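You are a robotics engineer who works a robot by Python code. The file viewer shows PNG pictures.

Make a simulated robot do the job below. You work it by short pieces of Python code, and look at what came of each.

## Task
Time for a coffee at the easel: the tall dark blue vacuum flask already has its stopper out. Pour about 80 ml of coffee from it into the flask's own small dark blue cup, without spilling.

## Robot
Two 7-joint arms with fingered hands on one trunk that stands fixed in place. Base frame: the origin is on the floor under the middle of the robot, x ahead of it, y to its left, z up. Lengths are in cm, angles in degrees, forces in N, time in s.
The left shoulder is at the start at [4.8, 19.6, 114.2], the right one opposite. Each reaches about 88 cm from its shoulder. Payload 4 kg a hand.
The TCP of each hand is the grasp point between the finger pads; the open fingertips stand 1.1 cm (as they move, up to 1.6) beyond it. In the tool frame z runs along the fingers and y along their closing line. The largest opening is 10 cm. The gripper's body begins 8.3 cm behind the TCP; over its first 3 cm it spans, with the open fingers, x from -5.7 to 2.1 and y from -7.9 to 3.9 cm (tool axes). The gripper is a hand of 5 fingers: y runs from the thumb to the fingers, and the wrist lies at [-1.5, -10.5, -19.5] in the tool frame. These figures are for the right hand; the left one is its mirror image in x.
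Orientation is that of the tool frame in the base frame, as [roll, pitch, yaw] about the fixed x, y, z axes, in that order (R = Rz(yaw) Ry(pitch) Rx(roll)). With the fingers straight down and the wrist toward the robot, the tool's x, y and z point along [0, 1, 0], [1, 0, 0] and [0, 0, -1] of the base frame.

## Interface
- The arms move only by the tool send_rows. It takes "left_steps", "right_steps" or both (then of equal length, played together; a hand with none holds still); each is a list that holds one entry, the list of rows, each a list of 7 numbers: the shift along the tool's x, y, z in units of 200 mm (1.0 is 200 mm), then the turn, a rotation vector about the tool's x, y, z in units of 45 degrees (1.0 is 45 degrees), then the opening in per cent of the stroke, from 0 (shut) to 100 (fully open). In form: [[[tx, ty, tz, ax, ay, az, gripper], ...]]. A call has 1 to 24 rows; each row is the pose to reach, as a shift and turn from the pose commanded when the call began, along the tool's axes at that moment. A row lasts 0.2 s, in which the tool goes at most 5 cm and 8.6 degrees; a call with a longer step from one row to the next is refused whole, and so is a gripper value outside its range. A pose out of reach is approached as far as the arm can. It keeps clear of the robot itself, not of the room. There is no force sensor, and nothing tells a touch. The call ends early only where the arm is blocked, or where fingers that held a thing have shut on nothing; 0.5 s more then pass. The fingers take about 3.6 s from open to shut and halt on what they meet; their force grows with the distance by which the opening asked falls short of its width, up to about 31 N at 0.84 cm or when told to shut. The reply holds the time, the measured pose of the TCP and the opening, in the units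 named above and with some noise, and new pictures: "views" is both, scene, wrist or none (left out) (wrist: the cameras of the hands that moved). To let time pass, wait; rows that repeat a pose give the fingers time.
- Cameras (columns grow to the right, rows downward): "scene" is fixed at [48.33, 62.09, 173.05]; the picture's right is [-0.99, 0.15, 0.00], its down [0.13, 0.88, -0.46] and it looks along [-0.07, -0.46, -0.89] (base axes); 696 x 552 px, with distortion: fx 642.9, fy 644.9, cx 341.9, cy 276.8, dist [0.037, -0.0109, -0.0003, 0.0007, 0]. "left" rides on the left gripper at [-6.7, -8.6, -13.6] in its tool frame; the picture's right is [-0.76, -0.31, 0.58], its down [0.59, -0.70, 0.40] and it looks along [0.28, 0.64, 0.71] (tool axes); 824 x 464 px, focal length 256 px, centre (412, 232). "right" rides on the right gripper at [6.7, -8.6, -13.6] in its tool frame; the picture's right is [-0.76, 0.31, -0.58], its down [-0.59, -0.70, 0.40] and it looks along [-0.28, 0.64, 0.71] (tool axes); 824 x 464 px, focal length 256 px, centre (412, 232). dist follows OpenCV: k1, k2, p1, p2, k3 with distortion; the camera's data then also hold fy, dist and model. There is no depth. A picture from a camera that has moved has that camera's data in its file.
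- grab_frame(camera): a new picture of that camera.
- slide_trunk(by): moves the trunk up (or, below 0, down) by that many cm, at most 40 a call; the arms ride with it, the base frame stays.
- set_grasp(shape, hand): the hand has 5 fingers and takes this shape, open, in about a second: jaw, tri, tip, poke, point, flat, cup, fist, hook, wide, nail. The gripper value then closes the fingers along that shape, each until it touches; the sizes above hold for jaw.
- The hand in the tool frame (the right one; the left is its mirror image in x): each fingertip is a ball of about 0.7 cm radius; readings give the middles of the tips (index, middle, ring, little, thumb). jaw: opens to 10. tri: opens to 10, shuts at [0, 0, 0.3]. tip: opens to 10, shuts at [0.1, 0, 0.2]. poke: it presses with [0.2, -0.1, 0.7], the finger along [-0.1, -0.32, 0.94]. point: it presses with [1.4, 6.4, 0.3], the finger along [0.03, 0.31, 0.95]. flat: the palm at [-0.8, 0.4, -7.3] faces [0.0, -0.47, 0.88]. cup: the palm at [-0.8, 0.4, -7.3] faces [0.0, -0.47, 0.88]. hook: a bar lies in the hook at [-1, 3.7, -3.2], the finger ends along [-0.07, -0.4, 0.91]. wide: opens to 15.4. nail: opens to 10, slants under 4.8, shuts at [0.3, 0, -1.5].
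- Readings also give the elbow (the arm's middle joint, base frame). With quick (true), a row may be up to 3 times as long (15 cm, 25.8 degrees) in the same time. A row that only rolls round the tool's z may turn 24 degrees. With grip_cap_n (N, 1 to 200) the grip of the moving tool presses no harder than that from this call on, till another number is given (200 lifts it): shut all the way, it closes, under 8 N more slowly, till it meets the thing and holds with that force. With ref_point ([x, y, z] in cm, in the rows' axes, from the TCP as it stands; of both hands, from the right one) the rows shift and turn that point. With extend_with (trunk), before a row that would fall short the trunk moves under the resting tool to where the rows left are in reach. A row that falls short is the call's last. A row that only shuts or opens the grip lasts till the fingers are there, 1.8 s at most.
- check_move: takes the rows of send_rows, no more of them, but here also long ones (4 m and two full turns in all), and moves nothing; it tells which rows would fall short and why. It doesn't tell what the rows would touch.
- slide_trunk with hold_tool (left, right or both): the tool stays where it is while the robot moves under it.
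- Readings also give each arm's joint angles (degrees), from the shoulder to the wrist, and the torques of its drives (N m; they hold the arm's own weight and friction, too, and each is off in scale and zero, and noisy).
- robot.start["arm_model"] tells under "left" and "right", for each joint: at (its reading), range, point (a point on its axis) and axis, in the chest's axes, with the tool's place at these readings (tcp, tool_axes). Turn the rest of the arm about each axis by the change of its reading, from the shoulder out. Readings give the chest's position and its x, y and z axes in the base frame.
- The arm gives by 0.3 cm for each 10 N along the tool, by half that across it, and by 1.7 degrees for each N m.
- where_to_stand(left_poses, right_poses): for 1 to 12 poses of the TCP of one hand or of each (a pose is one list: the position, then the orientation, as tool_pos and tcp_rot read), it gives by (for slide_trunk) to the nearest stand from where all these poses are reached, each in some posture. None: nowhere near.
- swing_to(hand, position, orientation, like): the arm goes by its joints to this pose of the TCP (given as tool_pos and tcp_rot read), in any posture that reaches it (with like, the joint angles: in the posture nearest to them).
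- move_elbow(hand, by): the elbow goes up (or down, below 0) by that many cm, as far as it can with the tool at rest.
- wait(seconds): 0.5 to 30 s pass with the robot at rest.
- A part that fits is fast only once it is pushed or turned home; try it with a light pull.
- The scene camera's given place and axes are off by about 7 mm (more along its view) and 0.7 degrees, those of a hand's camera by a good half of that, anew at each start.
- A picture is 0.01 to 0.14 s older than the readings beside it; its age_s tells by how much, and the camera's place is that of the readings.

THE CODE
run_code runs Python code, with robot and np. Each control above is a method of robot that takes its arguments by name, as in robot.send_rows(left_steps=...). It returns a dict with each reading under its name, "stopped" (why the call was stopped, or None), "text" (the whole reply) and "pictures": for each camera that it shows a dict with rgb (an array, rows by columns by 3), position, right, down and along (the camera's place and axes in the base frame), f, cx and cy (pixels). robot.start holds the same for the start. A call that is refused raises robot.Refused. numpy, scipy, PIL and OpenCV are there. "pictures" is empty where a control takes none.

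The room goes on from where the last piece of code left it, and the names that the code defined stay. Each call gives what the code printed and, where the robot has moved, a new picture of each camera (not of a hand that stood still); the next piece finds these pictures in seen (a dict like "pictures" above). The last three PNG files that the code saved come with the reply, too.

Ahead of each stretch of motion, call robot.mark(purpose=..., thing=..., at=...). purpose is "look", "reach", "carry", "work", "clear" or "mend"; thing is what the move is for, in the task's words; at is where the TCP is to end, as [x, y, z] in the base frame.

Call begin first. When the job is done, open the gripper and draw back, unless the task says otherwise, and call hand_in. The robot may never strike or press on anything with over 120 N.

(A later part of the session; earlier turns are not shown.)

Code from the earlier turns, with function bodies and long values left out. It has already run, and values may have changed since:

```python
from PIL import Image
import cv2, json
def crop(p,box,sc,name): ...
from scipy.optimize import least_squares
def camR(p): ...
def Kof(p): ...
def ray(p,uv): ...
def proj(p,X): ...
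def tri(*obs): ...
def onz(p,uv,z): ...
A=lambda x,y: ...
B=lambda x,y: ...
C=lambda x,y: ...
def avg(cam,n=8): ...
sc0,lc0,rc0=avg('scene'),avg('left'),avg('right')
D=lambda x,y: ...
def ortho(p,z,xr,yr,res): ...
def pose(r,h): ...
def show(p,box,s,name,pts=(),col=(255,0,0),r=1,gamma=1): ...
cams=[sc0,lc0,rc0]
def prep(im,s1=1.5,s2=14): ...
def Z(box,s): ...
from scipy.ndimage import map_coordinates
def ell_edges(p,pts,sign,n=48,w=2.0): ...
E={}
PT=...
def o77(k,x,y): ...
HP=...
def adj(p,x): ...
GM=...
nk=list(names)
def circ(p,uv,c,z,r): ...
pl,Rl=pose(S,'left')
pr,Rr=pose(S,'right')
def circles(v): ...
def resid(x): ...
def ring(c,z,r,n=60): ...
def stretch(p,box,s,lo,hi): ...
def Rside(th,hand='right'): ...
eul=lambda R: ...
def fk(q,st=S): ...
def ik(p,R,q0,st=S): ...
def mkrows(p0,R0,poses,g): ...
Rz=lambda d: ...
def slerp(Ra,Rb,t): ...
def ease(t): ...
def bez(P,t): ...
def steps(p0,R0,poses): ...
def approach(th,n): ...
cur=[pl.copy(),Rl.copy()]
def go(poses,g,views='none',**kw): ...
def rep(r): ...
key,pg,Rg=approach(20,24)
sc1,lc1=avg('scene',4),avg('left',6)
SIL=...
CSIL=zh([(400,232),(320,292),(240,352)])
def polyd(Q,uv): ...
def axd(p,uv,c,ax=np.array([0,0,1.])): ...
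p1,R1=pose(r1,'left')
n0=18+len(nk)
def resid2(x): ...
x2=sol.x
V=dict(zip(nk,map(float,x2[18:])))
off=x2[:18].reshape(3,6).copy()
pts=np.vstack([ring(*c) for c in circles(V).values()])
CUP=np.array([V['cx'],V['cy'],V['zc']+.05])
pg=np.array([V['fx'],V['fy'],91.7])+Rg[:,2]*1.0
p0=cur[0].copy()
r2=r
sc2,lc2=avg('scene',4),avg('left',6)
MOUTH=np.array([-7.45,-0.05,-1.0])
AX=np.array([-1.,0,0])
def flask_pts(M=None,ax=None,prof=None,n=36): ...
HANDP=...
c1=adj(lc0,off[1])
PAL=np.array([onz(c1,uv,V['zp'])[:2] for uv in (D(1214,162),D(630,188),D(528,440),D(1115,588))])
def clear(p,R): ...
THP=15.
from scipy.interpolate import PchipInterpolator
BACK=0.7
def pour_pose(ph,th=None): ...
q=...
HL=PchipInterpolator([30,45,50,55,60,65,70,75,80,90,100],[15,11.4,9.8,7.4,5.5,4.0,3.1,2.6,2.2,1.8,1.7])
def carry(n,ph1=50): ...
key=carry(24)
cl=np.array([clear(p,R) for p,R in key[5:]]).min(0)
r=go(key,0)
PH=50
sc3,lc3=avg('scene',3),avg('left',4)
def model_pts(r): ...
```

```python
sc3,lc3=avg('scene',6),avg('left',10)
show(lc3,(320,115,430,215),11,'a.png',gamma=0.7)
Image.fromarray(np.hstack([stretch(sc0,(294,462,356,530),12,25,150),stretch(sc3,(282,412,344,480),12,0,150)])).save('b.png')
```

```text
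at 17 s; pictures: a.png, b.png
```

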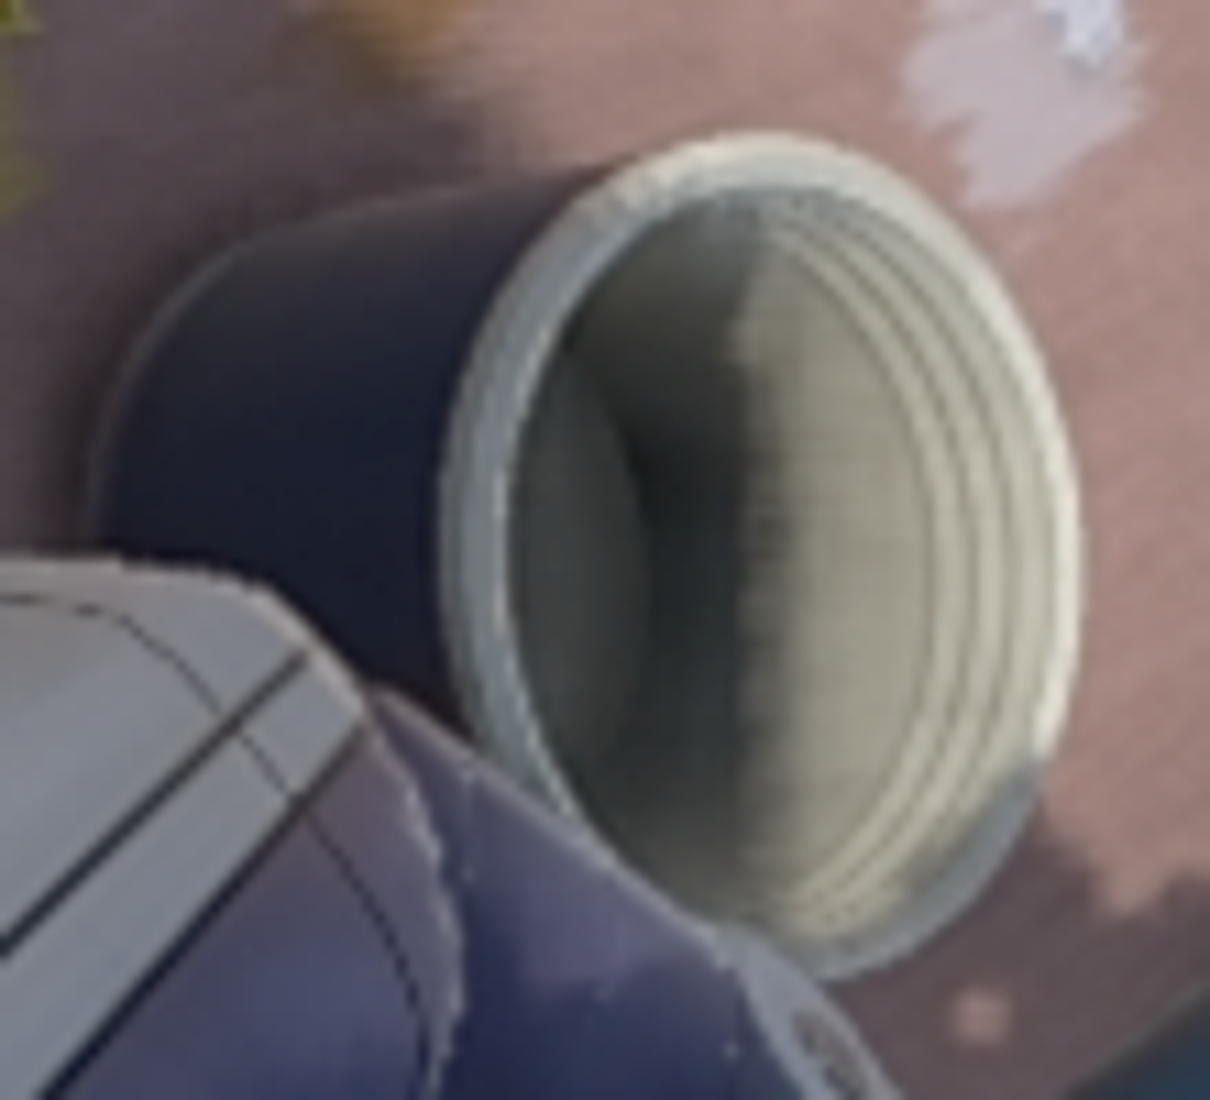

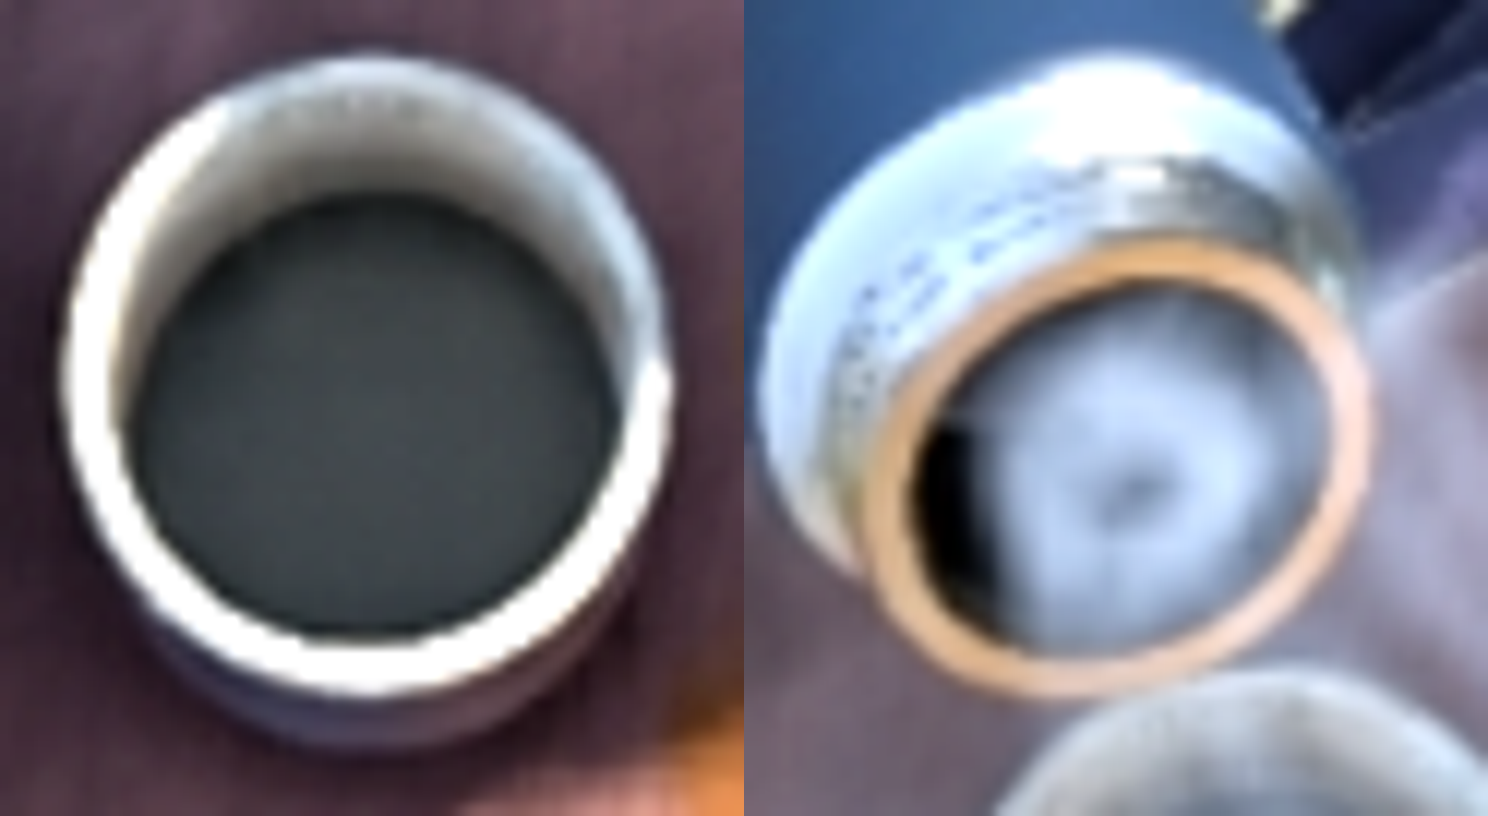

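```python
zj=Z((320,115),11); zk=Z((294,462),12)
E['co',4]=zj([(440,520),(455,380),(510,265),(600,180),(680,142),(770,130),(870,155),(960,225),(1030,330),(1075,460),(1085,570),(1072,690),(1035,810),(975,900),(900,962),(447,630),(465,715)])
E['ci',4]=zj([(507,520),(518,420),(555,325),(620,240),(700,195),(510,620),(530,720),(570,805)])
E['cf',4]=zj([(575,350),(610,410),(637,490),(649,580),(642,680),(622,750)])
E['cb',4]=zj([(85,520),(92,440),(125,360),(175,290),(230,245)])
cf0=ell_edges(sc0,zk([(375,192),(260,218),(175,295),(135,390),(490,220),(570,295),(615,390),(375,650)]),1,n=48,w=1.5)
E['cf',0]=cf0[cf0[:,1]<zk([(0,380)])[0,1]]
CSIL4=zj([(590,168),(480,185),(370,203)])
zm_=Z((230,60),3)
PT['orange']+=[(4,zm_([(394,125)])[0])]; PT['blue']+=[(4,zm_([(148,202)])[0])]; PT['yellow']+=[(4,zm_([(267,159)])[0])]
HP={k:[(5 if i==4 else i,uv) for i,uv in ob] for k,ob in HP.items()}
def camsof(x):
    ex=x[n0+6:]
    return [adj(cams[0],x[:6]),adj(cams[1],x[6:12]+ex[1:7]),adj(cams[2],x[12:18]),adj(lc1,x[6:12]+ex[7:13]),adj(lc3,x[6:12]+ex[13:19])]
def resid3(x):
    ex=x[n0+6:]; cs=camsof(x); v=dict(zip(nk,x[18:n0])); r=[]
    r+=list(x[0:6]/[.4,.4,.8,.4,.4,.4])+list(x[6:12]/[.25,.25,.45,.25,.25,.25])+list(x[12:18]/[.25,.25,.45,.25,.25,.25])+list(ex[1:19]/.1)
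    r.append((v['zg']-1)/1.0)
    for (i,j),(u1,u2) in GM.items(): r+=list(((onz(cs[i],u1,v['zg'])-onz(cs[j],u2,v['zg']))[:,:2]/.6).ravel())
    CC=circles(v); CC['fb']=(CC['fb'][0],v['zp']+.1,v['rfb'])
    for (k,i),uv in E.items(): r+=list(polyd(proj(cs[i],ring(*CC[k],n=90)),uv)/(2 if (k,i)==('cf',1) else 0.7 if k in('fb','cb') else .5))
    for i,uv in SIL.items(): r+=list((axd(cs[i],uv,[v['fx'],v['fy'],90])-ex[0])/(.05 if i==3 else .1))
    r+=list((axd(cs[3],CSIL,[v['cx'],v['cy'],80])-ex[19])/.07)+list((axd(cs[4],CSIL4,[v['cx'],v['cy'],80])-ex[19])/.05)
    for k,ob in PT.items():
        Xs=np.array([onz(cs[i],uv,v['zp']+(-.2 if k=='hole' else .15 if k in('orange','blue','yellow') else 0)) for i,uv in ob]); r+=list(((Xs-Xs.mean(0))[:,:2]/.12).ravel())
    for n,(k,ob) in enumerate(HP.items()):
        q=x[n0+3*n:][:3]
        for i,uv in ob:
            W=pl+Rl@(q*[-1,1,1]) if i==1 else p1+R1@(q*[-1,1,1]) if i==5 else pr+Rr@q
            r+=list((proj(cs[i%5],W)-uv)/(1.5 if i%5 else .7))
    return np.array(r)
sol=least_squares(resid3,np.r_[x2,np.zeros(6),3.25],loss='soft_l1',f_scale=2); x3=sol.x
sd=np.sqrt(np.diag(np.linalg.inv(sol.jac.T@sol.jac)))
print(sol.cost,len(sol.fun)); print(x3[:18].reshape(3,6))
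V3=dict(zip(nk,map(float,x3[18:]))); print({k:(round(V3[k],2),round(float(s),2)) for k,s in zip(nk,sd[18:])}); print(x3[n0+6:])
cs=camsof(x3); C_=circles(V3); cp=np.vstack([ring(*C_[k]) for k in ('co','ci','cf','cb')])
show(cs[4],(320,115,430,215),9,'a.png',cp,gamma=0.7,r=2); show(cs[0],(294,462,356,530),12,'b.png',cp,gamma=.7,r=2);
```

```text
82.66933462191537 886
[[ 0.61  0.21  1.29 -0.35 -0.16  0.42]
 [-0.44 -0.1   0.47  0.07  0.38  0.05]
 [ 0.3  -0.15 -0.85  0.19 -0.31 -0.15]]
{'zp': (78.91, 0.21), 'zg': (2.09, 0.63), 'fx': (56.61, 0.12), 'fy': (46.23, 0.08), 'zm': (99.4, 0.13), 'rmi': (2.1, 0.01), 'rmo': (2.59, 0.02), 'zsh': (97.3, 0.14), 'rsh': (3.08, 0.02), 'rfb': (3.14, 0.03), 'cx': (47.33, 0.1), 'cy': (47.03, 0.09), 'zc': (84.86, 0.18), 'rco': (3.28, 0.02), 'rci': (2.83, 0.02), 'zcf': (79.4, 0.21), 'rcf': (2.86, 0.03), 'rcb': (3.11, 0.03)}
[ 3.14  0.04  0.03 -0.04 -0.01 -0.07  0.16  0.03 -0.09 -0.1   0.01 -0.01 -0.15 -0.14  0.04  0.2   0.01  0.16  0.    3.19]
at 17 s; pictures: a.png, b.png
```

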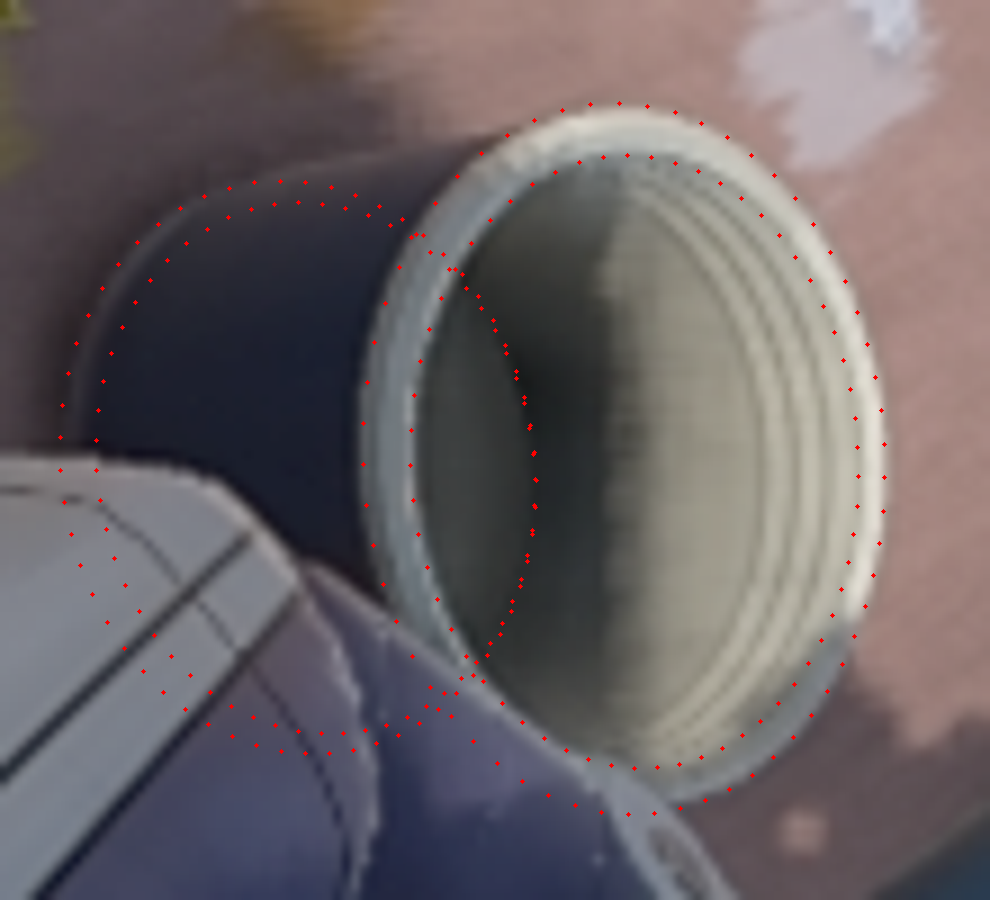

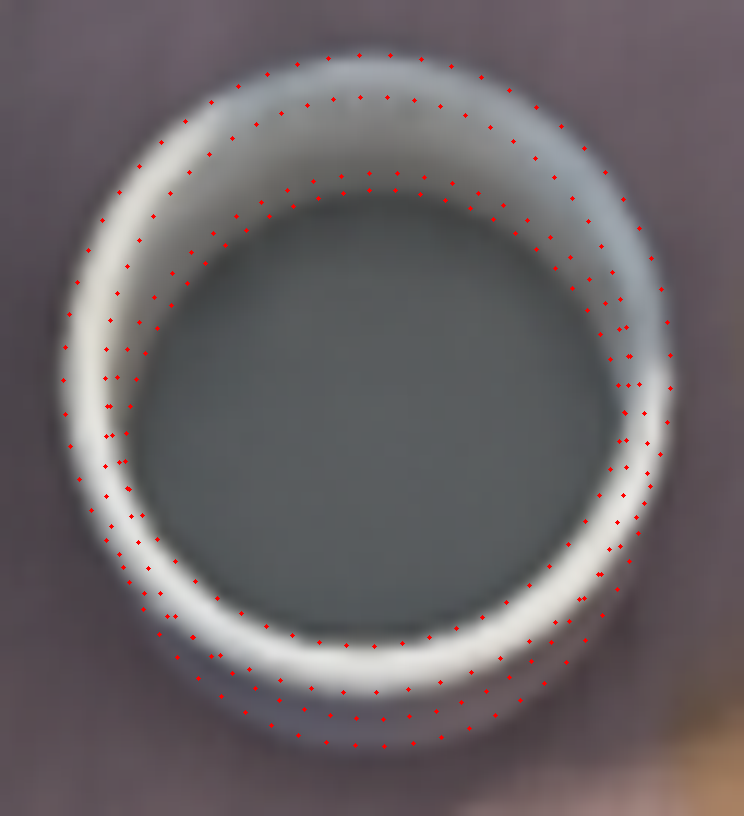

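```python
V=V3; off=x3[:18].reshape(3,6).copy(); offL=off[1]+x3[n0+6:][13:19]
CUP=np.array([V['cx']-.05,V['cy'],V['zc']-.1]); BACK=0.5
def tilt(ph1,n,views='both'):
    global PH
    pa,_=pour_pose(PH); d=cur[0]-pa
    key=[]
    for t in np.linspace(0,1,n+1)[1:]:
        s=ease(t) if n>5 else t
        a=np.degrees(np.arctan(np.tan(np.radians(PH))*(1-s)+np.tan(np.radians(ph1))*s)) if max(PH,ph1)<80 and ph1>PH else PH+(ph1-PH)*s
        p,R=pour_pose(a); key.append((p+d*(1-min(1,2*s)),R))
    PH=ph1; return go(key,0,views=views)
def look(r,pics=None,nm='a.png'):
    pics=pics or r['pictures']; l=adj(pics['left'],offL); s_=adj(pics['scene'],off[0])
    u,v=proj(l,CUP+[0,0,.5]).round().astype(int)
    a=np.rot90(show(l,(u-85,v-75,u+85,v+75),5,None,gamma=.7))
    b=show(s_,(283,440,368,525),10,None,gamma=.7)
    Image.fromarray(np.hstack([a,b])).save(nm)
print([clear(*pour_pose(a)).min().round(2) for a in range(50,90,3)])
robot.mark(purpose='work',thing='pour coffee from the flask into the cup',at=[float(v) for v in pour_pose(75)[0]])
r=tilt(65,16); rep(r); look(r)
```

```text
[np.float64(1.98), np.float64(1.53), np.float64(1.41), np.float64(1.48), np.float64(1.42), np.float64(1.65), np.float64(1.52), np.float64(1.31), np.float64(1.22), np.float64(1.14), np.float64(1.08), np.float64(1.09), np.float64(1.12), np.float64(1.17)]
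t 20.4 stopped None pos [50.28 39.07 88.02] err [-0.12 -0.17  0.1 ] rot err(tool) [0.04 0.09 0.1 ] w 5.46
 q [5.3, -1.4, 18.1, 128.5, -13.6, -72.2, 160.8] elbow [7.66, 19.73, 80.0] tq [8.71, 2.97, 0.25, 8.75, -0.08, 1.72, 0.07] chest [2.82, 0.06, 114.39]
at 21 s; pictures: scene, left, a.png
```

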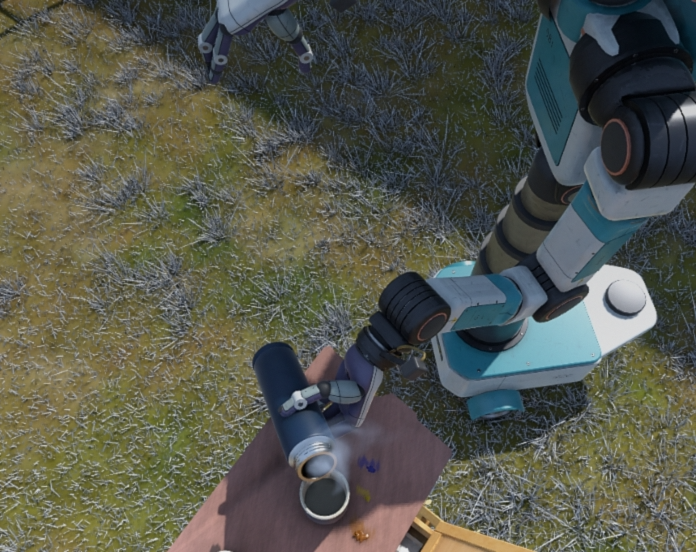

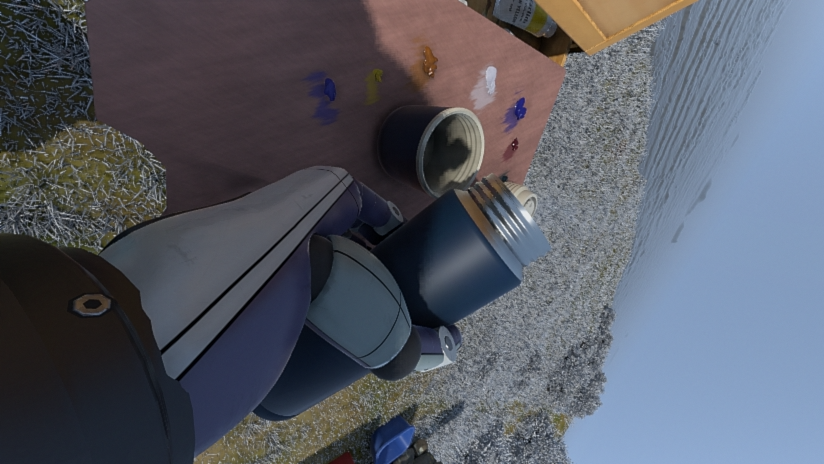

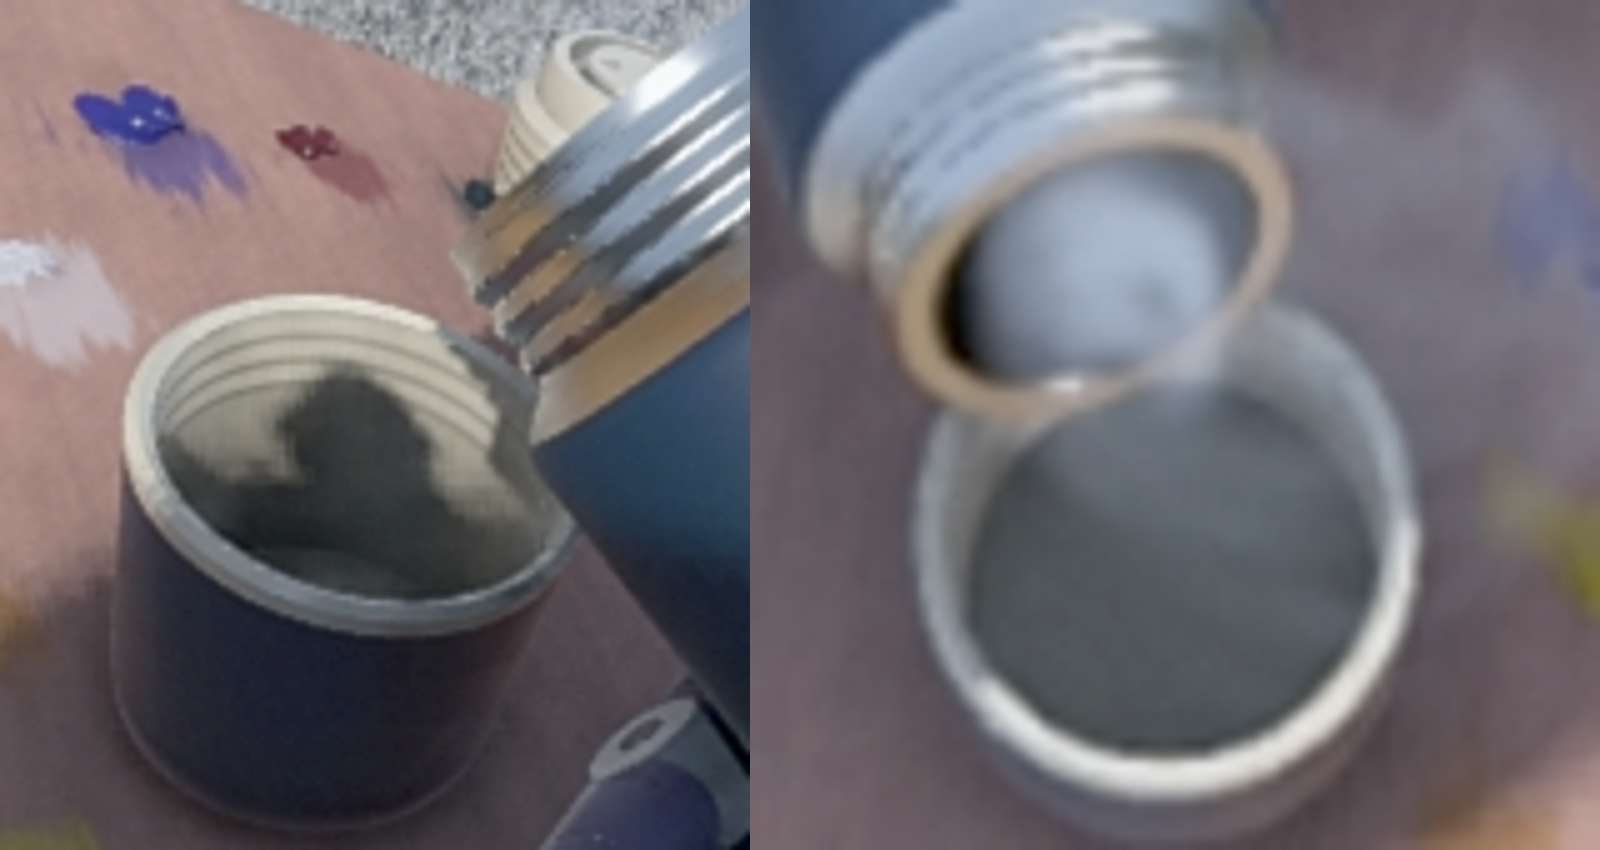

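```python
r65=r
r=tilt(71,10); rep(r); look(r)
```

```text
t 23.2 stopped None pos [50.48 39.08 87.95] err [ 0.07 -0.12  0.23] rot err(tool) [ 0.13  0.09 -0.1 ] w 5.46
 q [6.0, -1.8, 20.2, 128.8, -8.3, -73.6, 162.4] elbow [8.35, 19.54, 80.04] tq [8.91, 3.11, 0.48, 7.64, 0.1, 1.85, 0.03] chest [2.82, 0.05, 114.42]
at 23 s; pictures: scene, left, a.png
```

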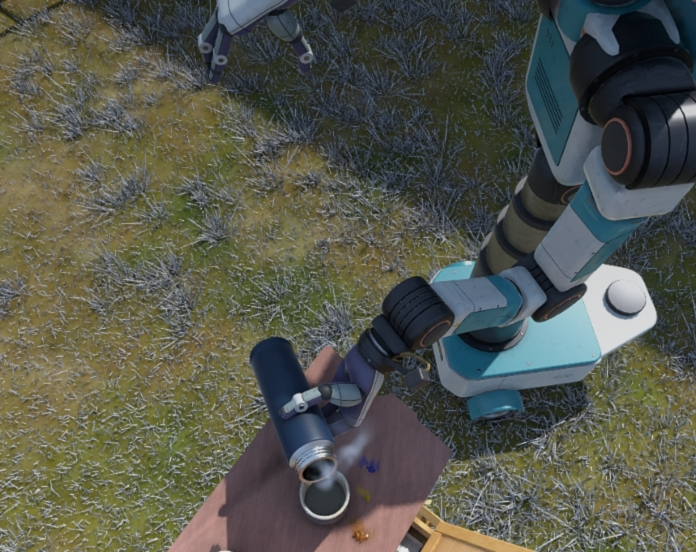

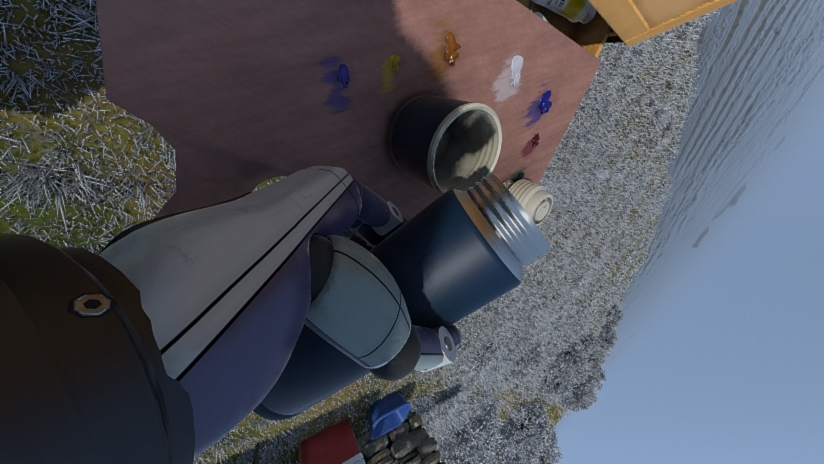

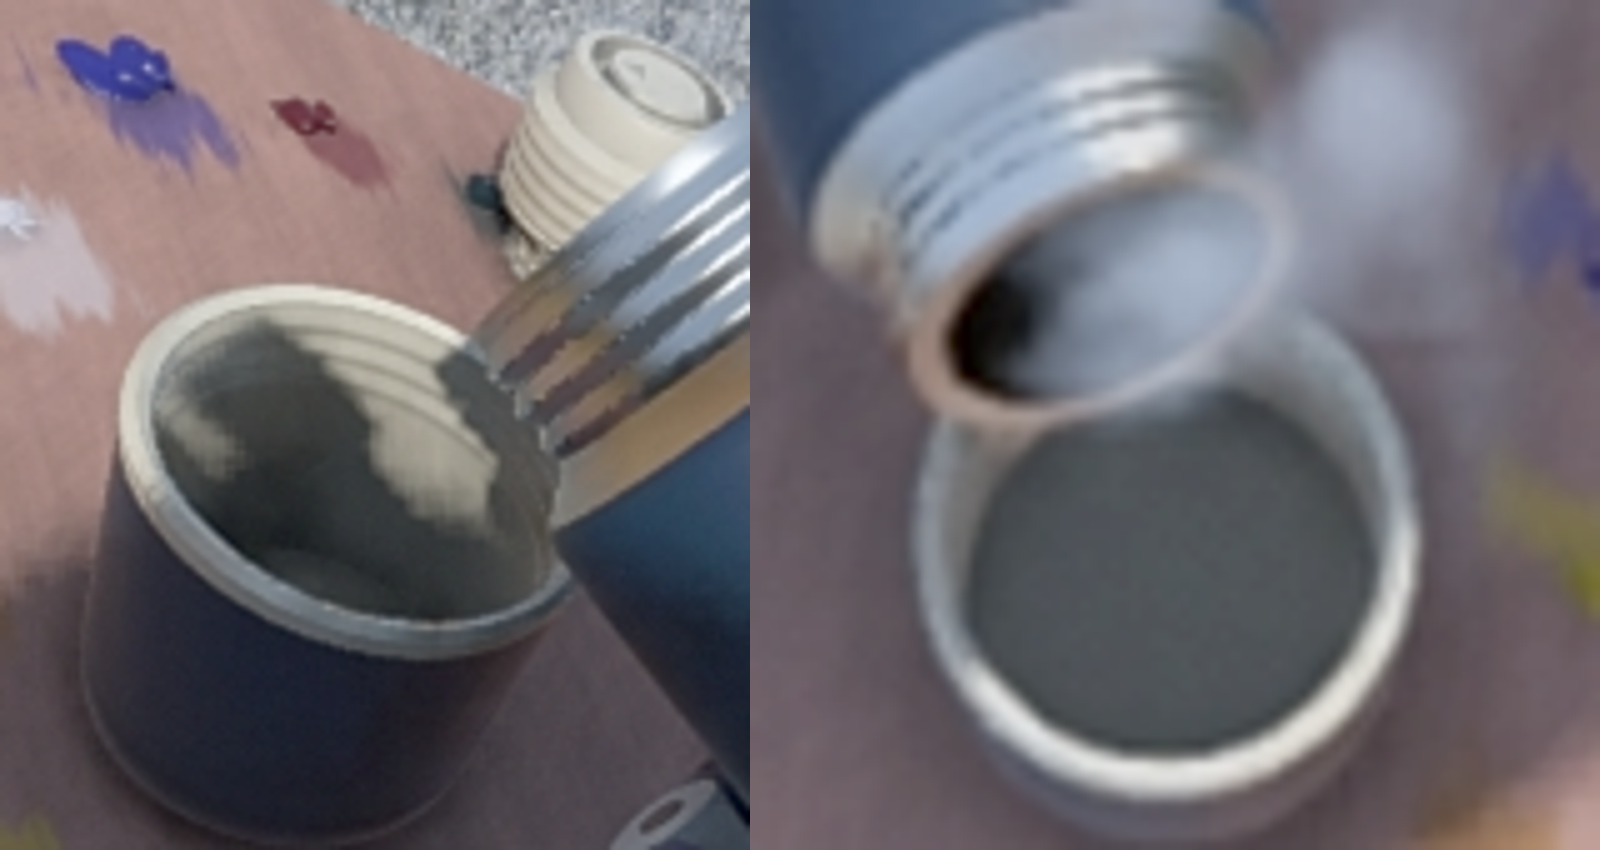

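```python
r71=r
r=tilt(75,10); rep(r); look(r)
```

```text
t 25.8 stopped None pos [50.44 39.17 87.98] err [ 0.03 -0.05  0.09] rot err(tool) [-0.1 -0.   0.1] w 5.43
 q [6.2, -0.3, 20.9, 129.1, -4.7, -75.5, 164.9] elbow [8.07, 20.53, 80.06] tq [8.77, 2.69, 0.25, 8.49, 0.01, 1.86, 0.04] chest [2.83, 0.06, 114.39]
at 26 s; pictures: scene, left, a.png
```

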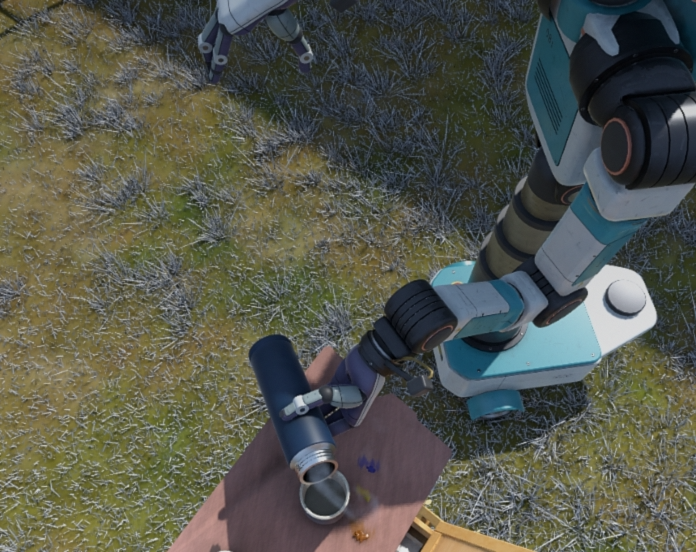

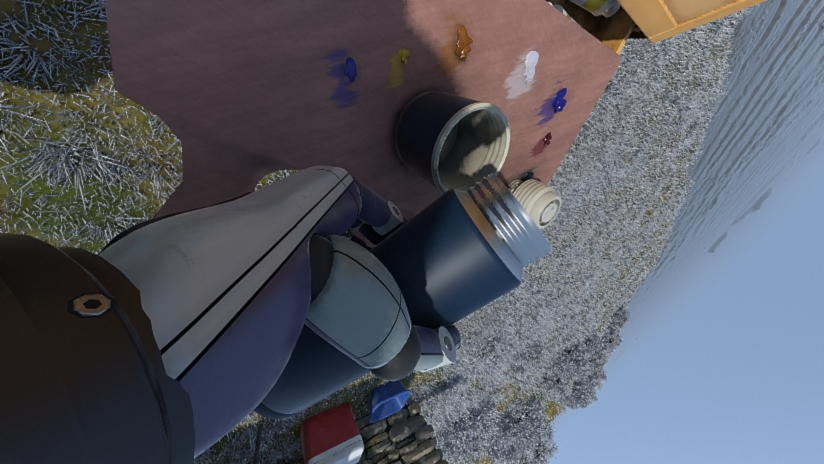

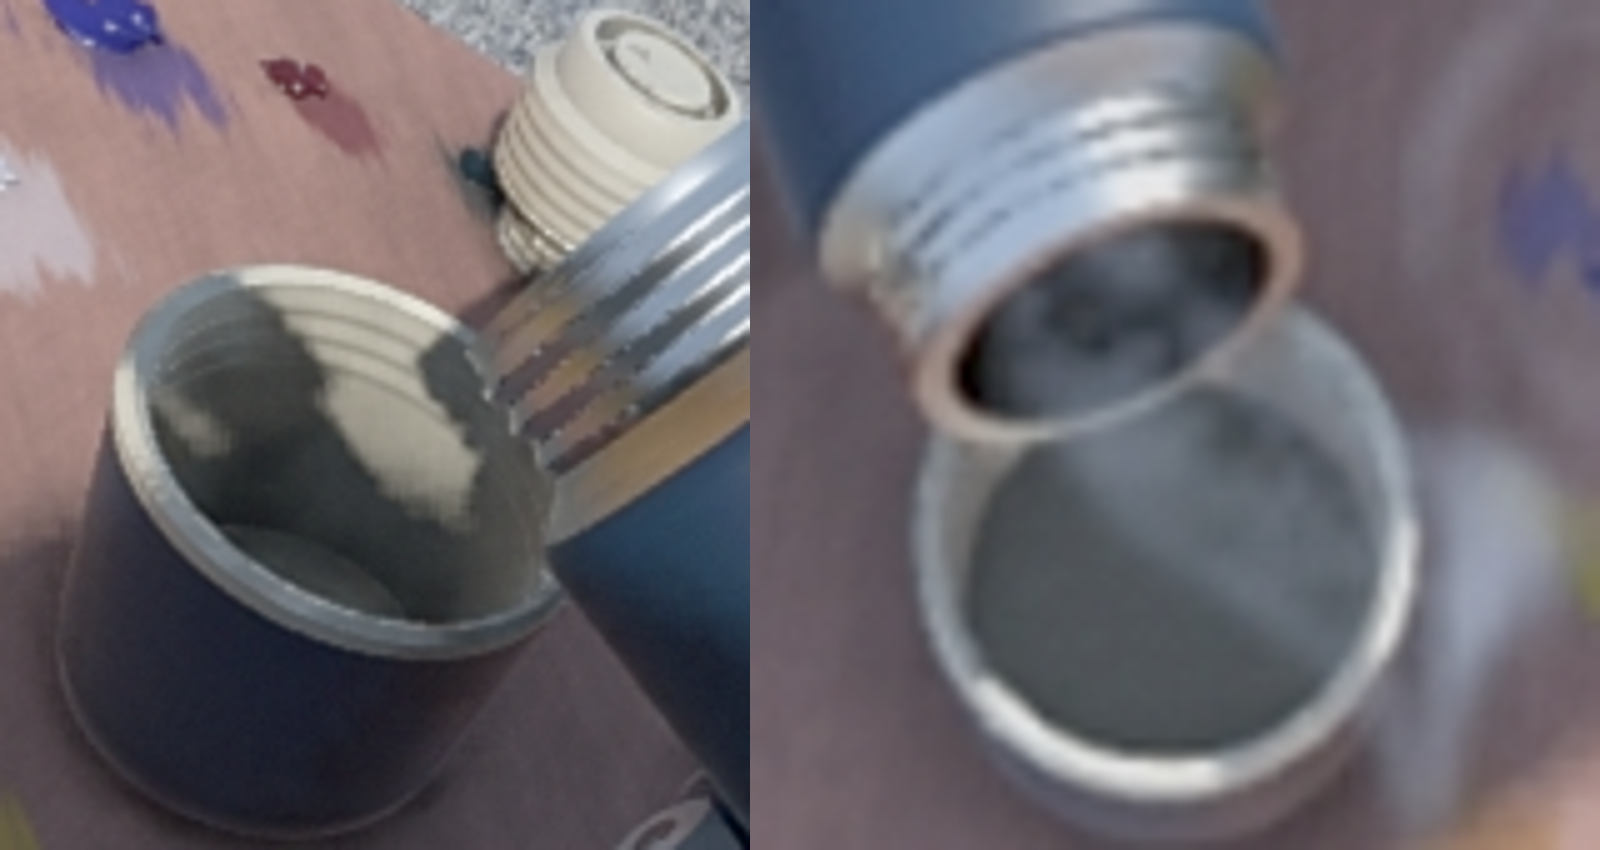

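```python
r75=r
r=tilt(78.5,10); rep(r); look(r)
```

```text
t 28.6 stopped None pos [50.32 39.22 88.33] err [-0.08 -0.04  0.26] rot err(tool) [-0.3   0.49 -0.1 ] w 5.43
 q [7.1, -0.8, 22.7, 129.5, -1.5, -77.3, 165.3] elbow [8.62, 20.56, 79.92] tq [9.28, 3.45, -0.37, 7.8, 0.09, 1.75, 0.01] chest [2.83, 0.06, 114.39]
at 29 s; pictures: scene, left, a.png
```

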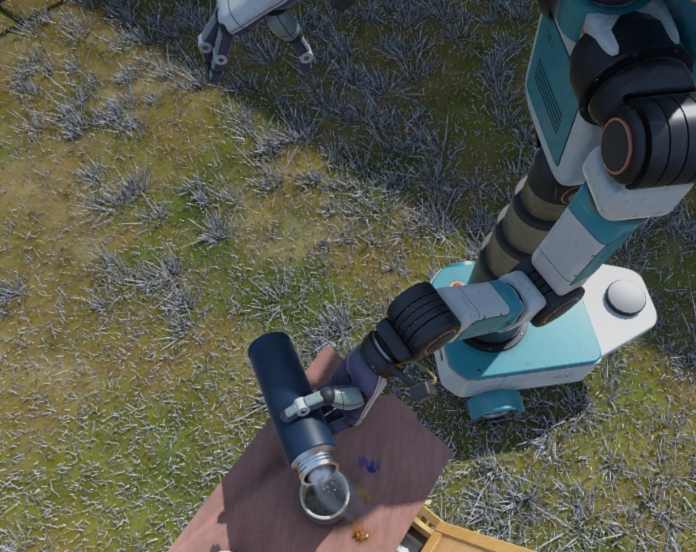

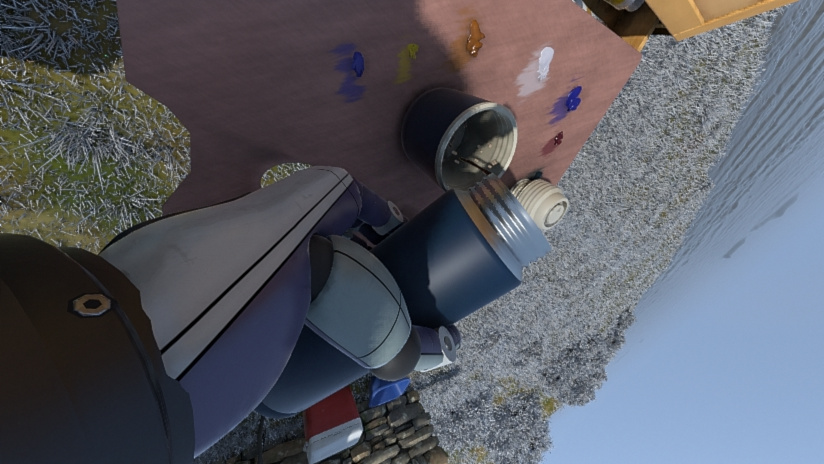

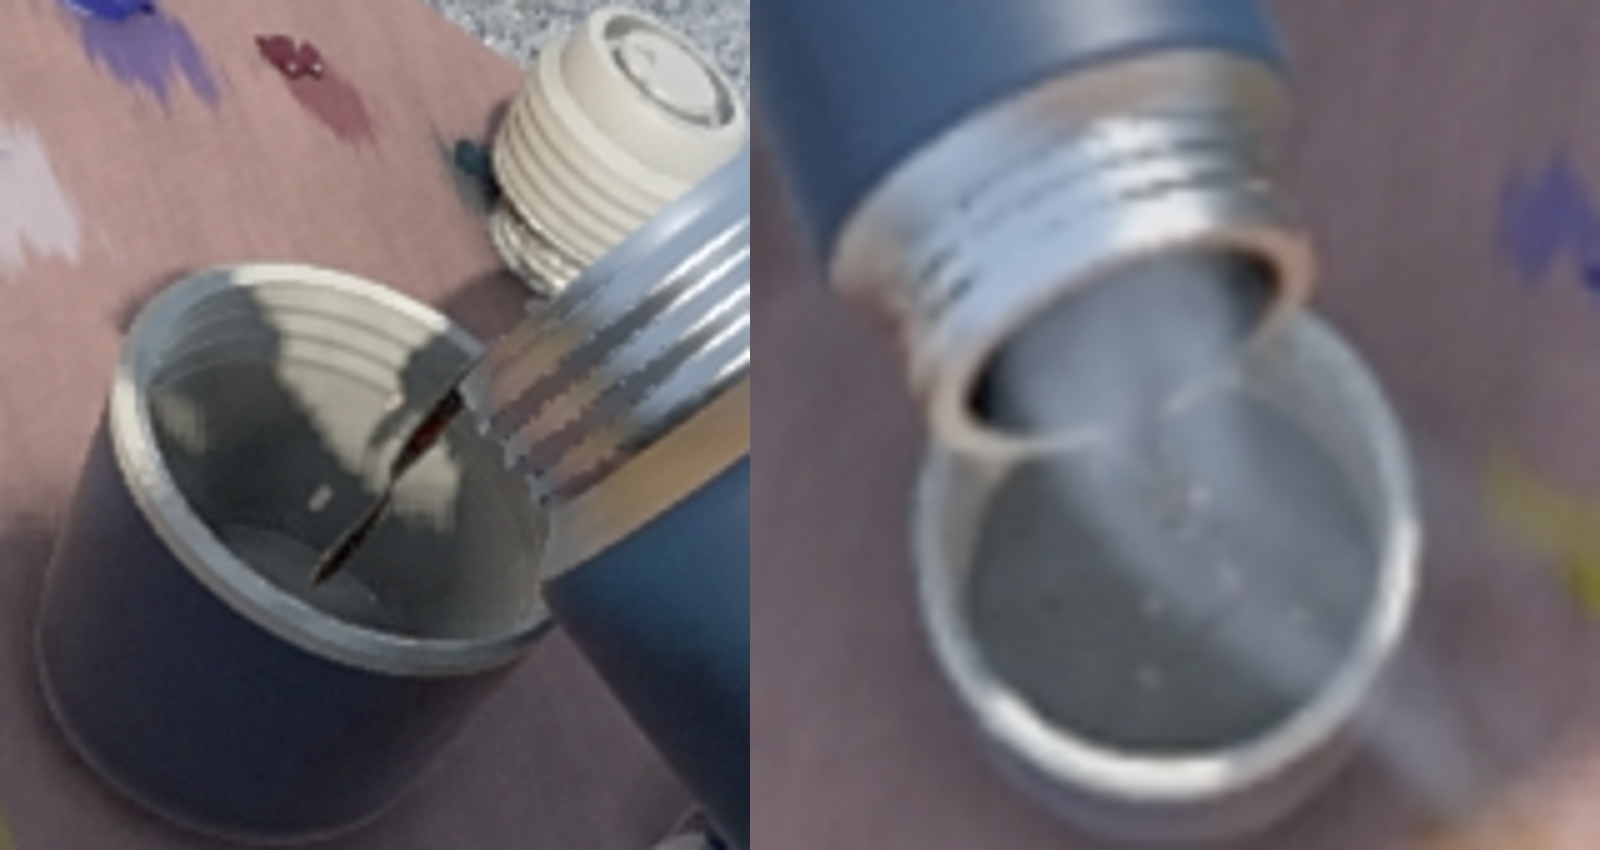

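```python
r78=r
r=tilt(81,10); rep(r); look(r)
```

```text
t 34.1 stopped None pos [50.42 39.15 88.52] err [ 0.04 -0.16  0.26] rot err(tool) [ 0.12  0.1  -0.3 ] w 5.43
 q [7.7, -1.2, 23.9, 129.7, 0.7, -77.9, 165.8] elbow [8.97, 20.04, 80.12] tq [8.67, 2.91, -0.34, 7.81, 0.19, 1.82, 0.01] chest [2.82, 0.06, 114.39]
at 34 s; pictures: scene, a.png
```

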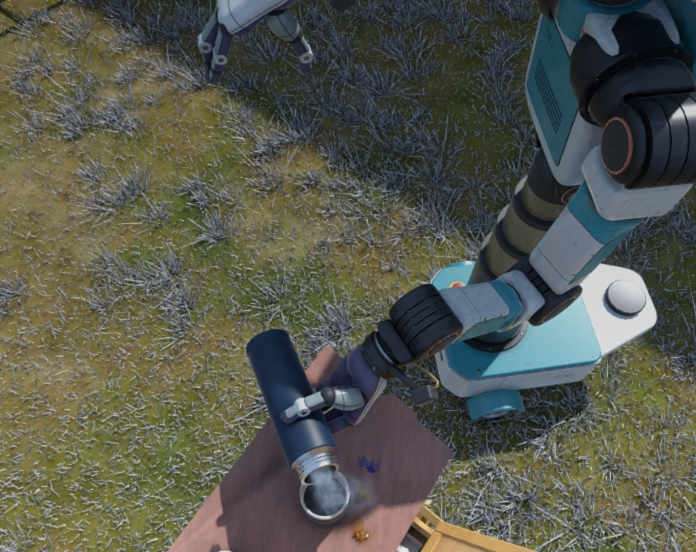

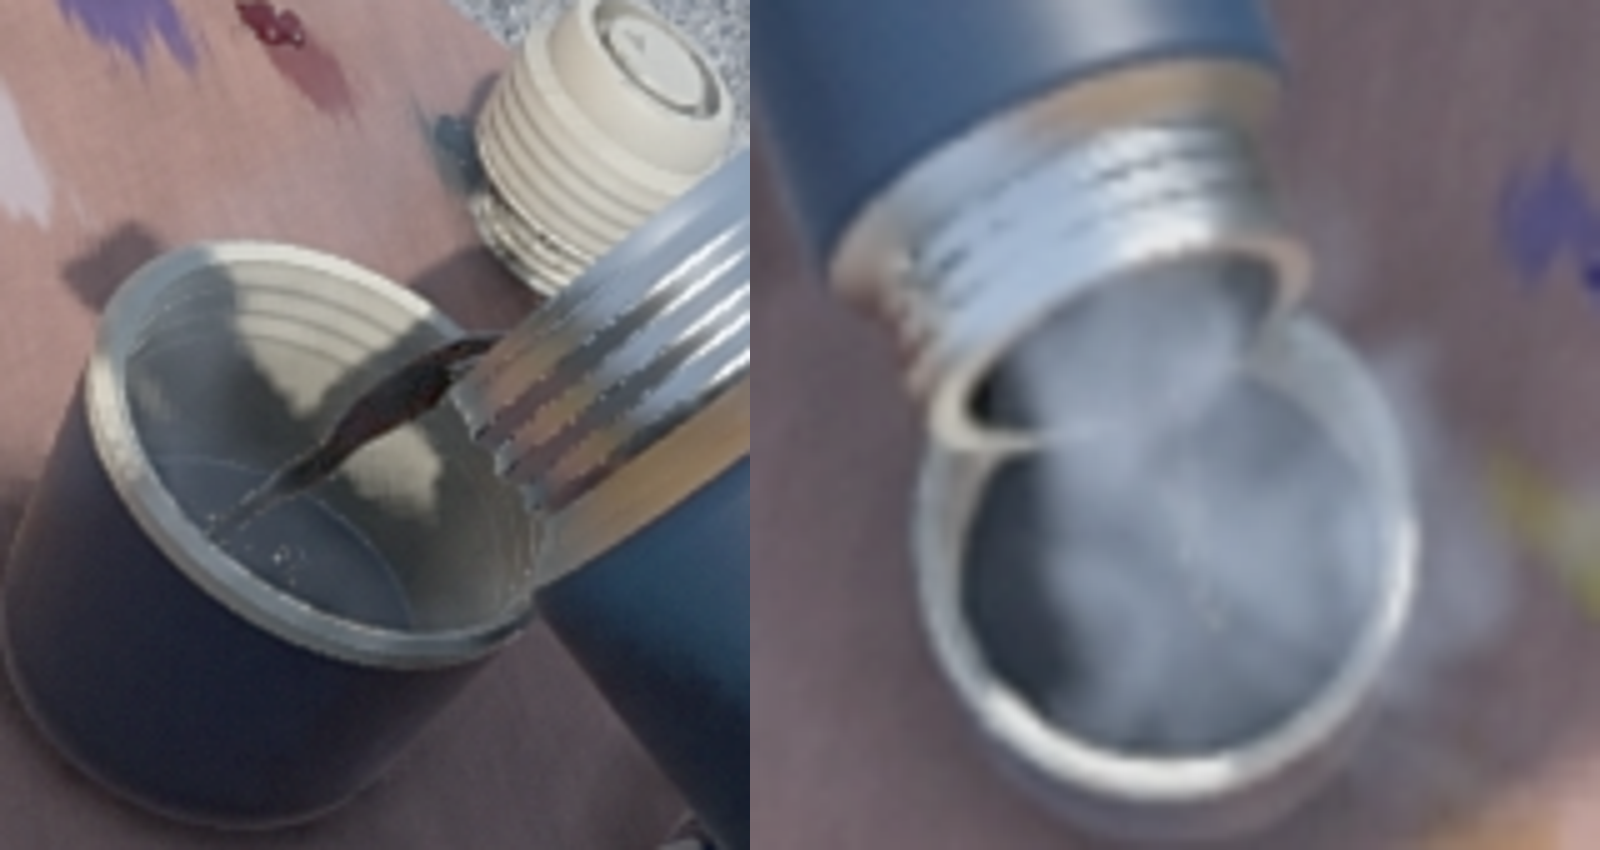

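```python
r81=r
gl=robot.grab_frame(camera='left'); print(gl.get('time_s'))
CC_=np.array([V['cx'],V['cy']]); RI=2.85
def align(p):
    c=adj(p,offL); gray=np.log(cv2.GaussianBlur(p['rgb'].astype(np.float32)[...,1],(0,0),.7)+8)
    a0=np.arctan2(*(CC_-c['position'][:2])[::-1])
    def arc(a,r_,z): a=a0+np.radians(a); return np.c_[CC_[0]+r_*np.cos(a),CC_[1]+r_*np.sin(a),np.full(len(a),z)]
    aO=np.arange(0,225,6.); aI=np.arange(105,225,5.)
    sets=[(aO,V['rco'],V['zc']-.1,-1),(aI,V['rci'],V['zc']-.05,1)]
    d=np.zeros(3)
    # coarse shift
    def val(uv): return map_coordinates(gray,[uv[...,1],uv[...,0]],order=1)
    pr_=[(proj(c,arc(a,r_+.1,z)),proj(c,arc(a,r_-.1,z)),sg) for a,r_,z,sg in sets]
    sh=np.stack(np.meshgrid(np.arange(-6,6.1,.5),np.arange(-6,6.1,.5)),-1).reshape(-1,1,2)
    scv=sum((sg*(val(o+sh)-val(i+sh))).sum(1) for o,i,sg in pr_); s0=sh[scv.argmax(),0]
    obs=[]
    for a,r_,z,sg in sets:
        X=arc(a,r_,z); q=proj(c,X)+s0; tg=proj(c,arc(a+1,r_,z))+s0-q; nn=np.c_[tg[:,1],-tg[:,0]]; nn/=np.linalg.norm(nn,axis=1)[:,None]
        nn*=np.sign(((proj(c,arc(a,r_+.1,z))+s0-q)*nn).sum(1))[:,None]
        s=np.arange(-2,2.01,.1); L=q[:,None]+s[None,:,None]*nn[:,None]
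        gd=sg*(val(L+.6*nn[:,None])-val(L-.6*nn[:,None])); obs.append((X,L[np.arange(len(q)),gd.argmax(1)],nn))
    def f(d):
        cc=adj(p,offL+np.r_[d,0,0,0]); return np.r_[np.concatenate([((proj(cc,X)-uv)*nn).sum(1) for X,uv,nn in obs])/.5,d/.15]
    s=least_squares(f,d,loss='soft_l1'); return adj(p,offL+np.r_[s.x,0,0,0]),a0,s.x
def unwrap(p,label=''):
    c,a0,d=align(p)
    a=a0+np.radians(np.linspace(60,-50,330)); h=np.arange(5.6,-.7,-.01)
    Aa,H=np.meshgrid(a,h); X=np.stack([CC_[0]+RI*np.cos(Aa),CC_[1]+RI*np.sin(Aa),V['zcf']+H],-1)
    Xc=(X-c['position'])@camR(c).T; uv=(Xc[...,:2]/Xc[...,2:]*c['f']+[c['cx'],c['cy']]).astype(np.float32)
    im=cv2.remap(p['rgb'],uv[...,0],uv[...,1],cv2.INTER_CUBIC); im=np.clip(330*(im/255.)**.6-30,0,255).astype(np.uint8)
    for ml in range(0,131,10):
        y=int(round((5.6-ml/(np.pi*RI**2))*100))
        for x_ in (0,158,315): cv2.line(im,(x_,y),(x_+14,y),(255,60,60),1)
        cv2.putText(im,str(ml),(16,y+4),0,.45,(255,255,0),1)
    cv2.putText(im,label,(120,18),0,.6,(0,0,255),2); print(label,d); return im
gl2=robot.grab_frame(camera='left'); print(gl2.get('time_s'))
Image.fromarray(np.hstack([unwrap(r75['pictures']['left'],'75'),unwrap(r81['pictures']['left'],'81'),unwrap(gl['pictures']['left'],'later'),unwrap(gl2['pictures']['left'],'last')])).save('b.png')
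look(None,{'left':gl2['pictures']['left'],'scene':seen['scene']})
```

```text
None
None
75 [-0.   -0.08 -0.14]
81 [ 0.06  0.04 -0.01]
later [0.06 0.03 0.  ]
last [0.06 0.02 0.01]
at 38 s; pictures: b.png, a.png
```

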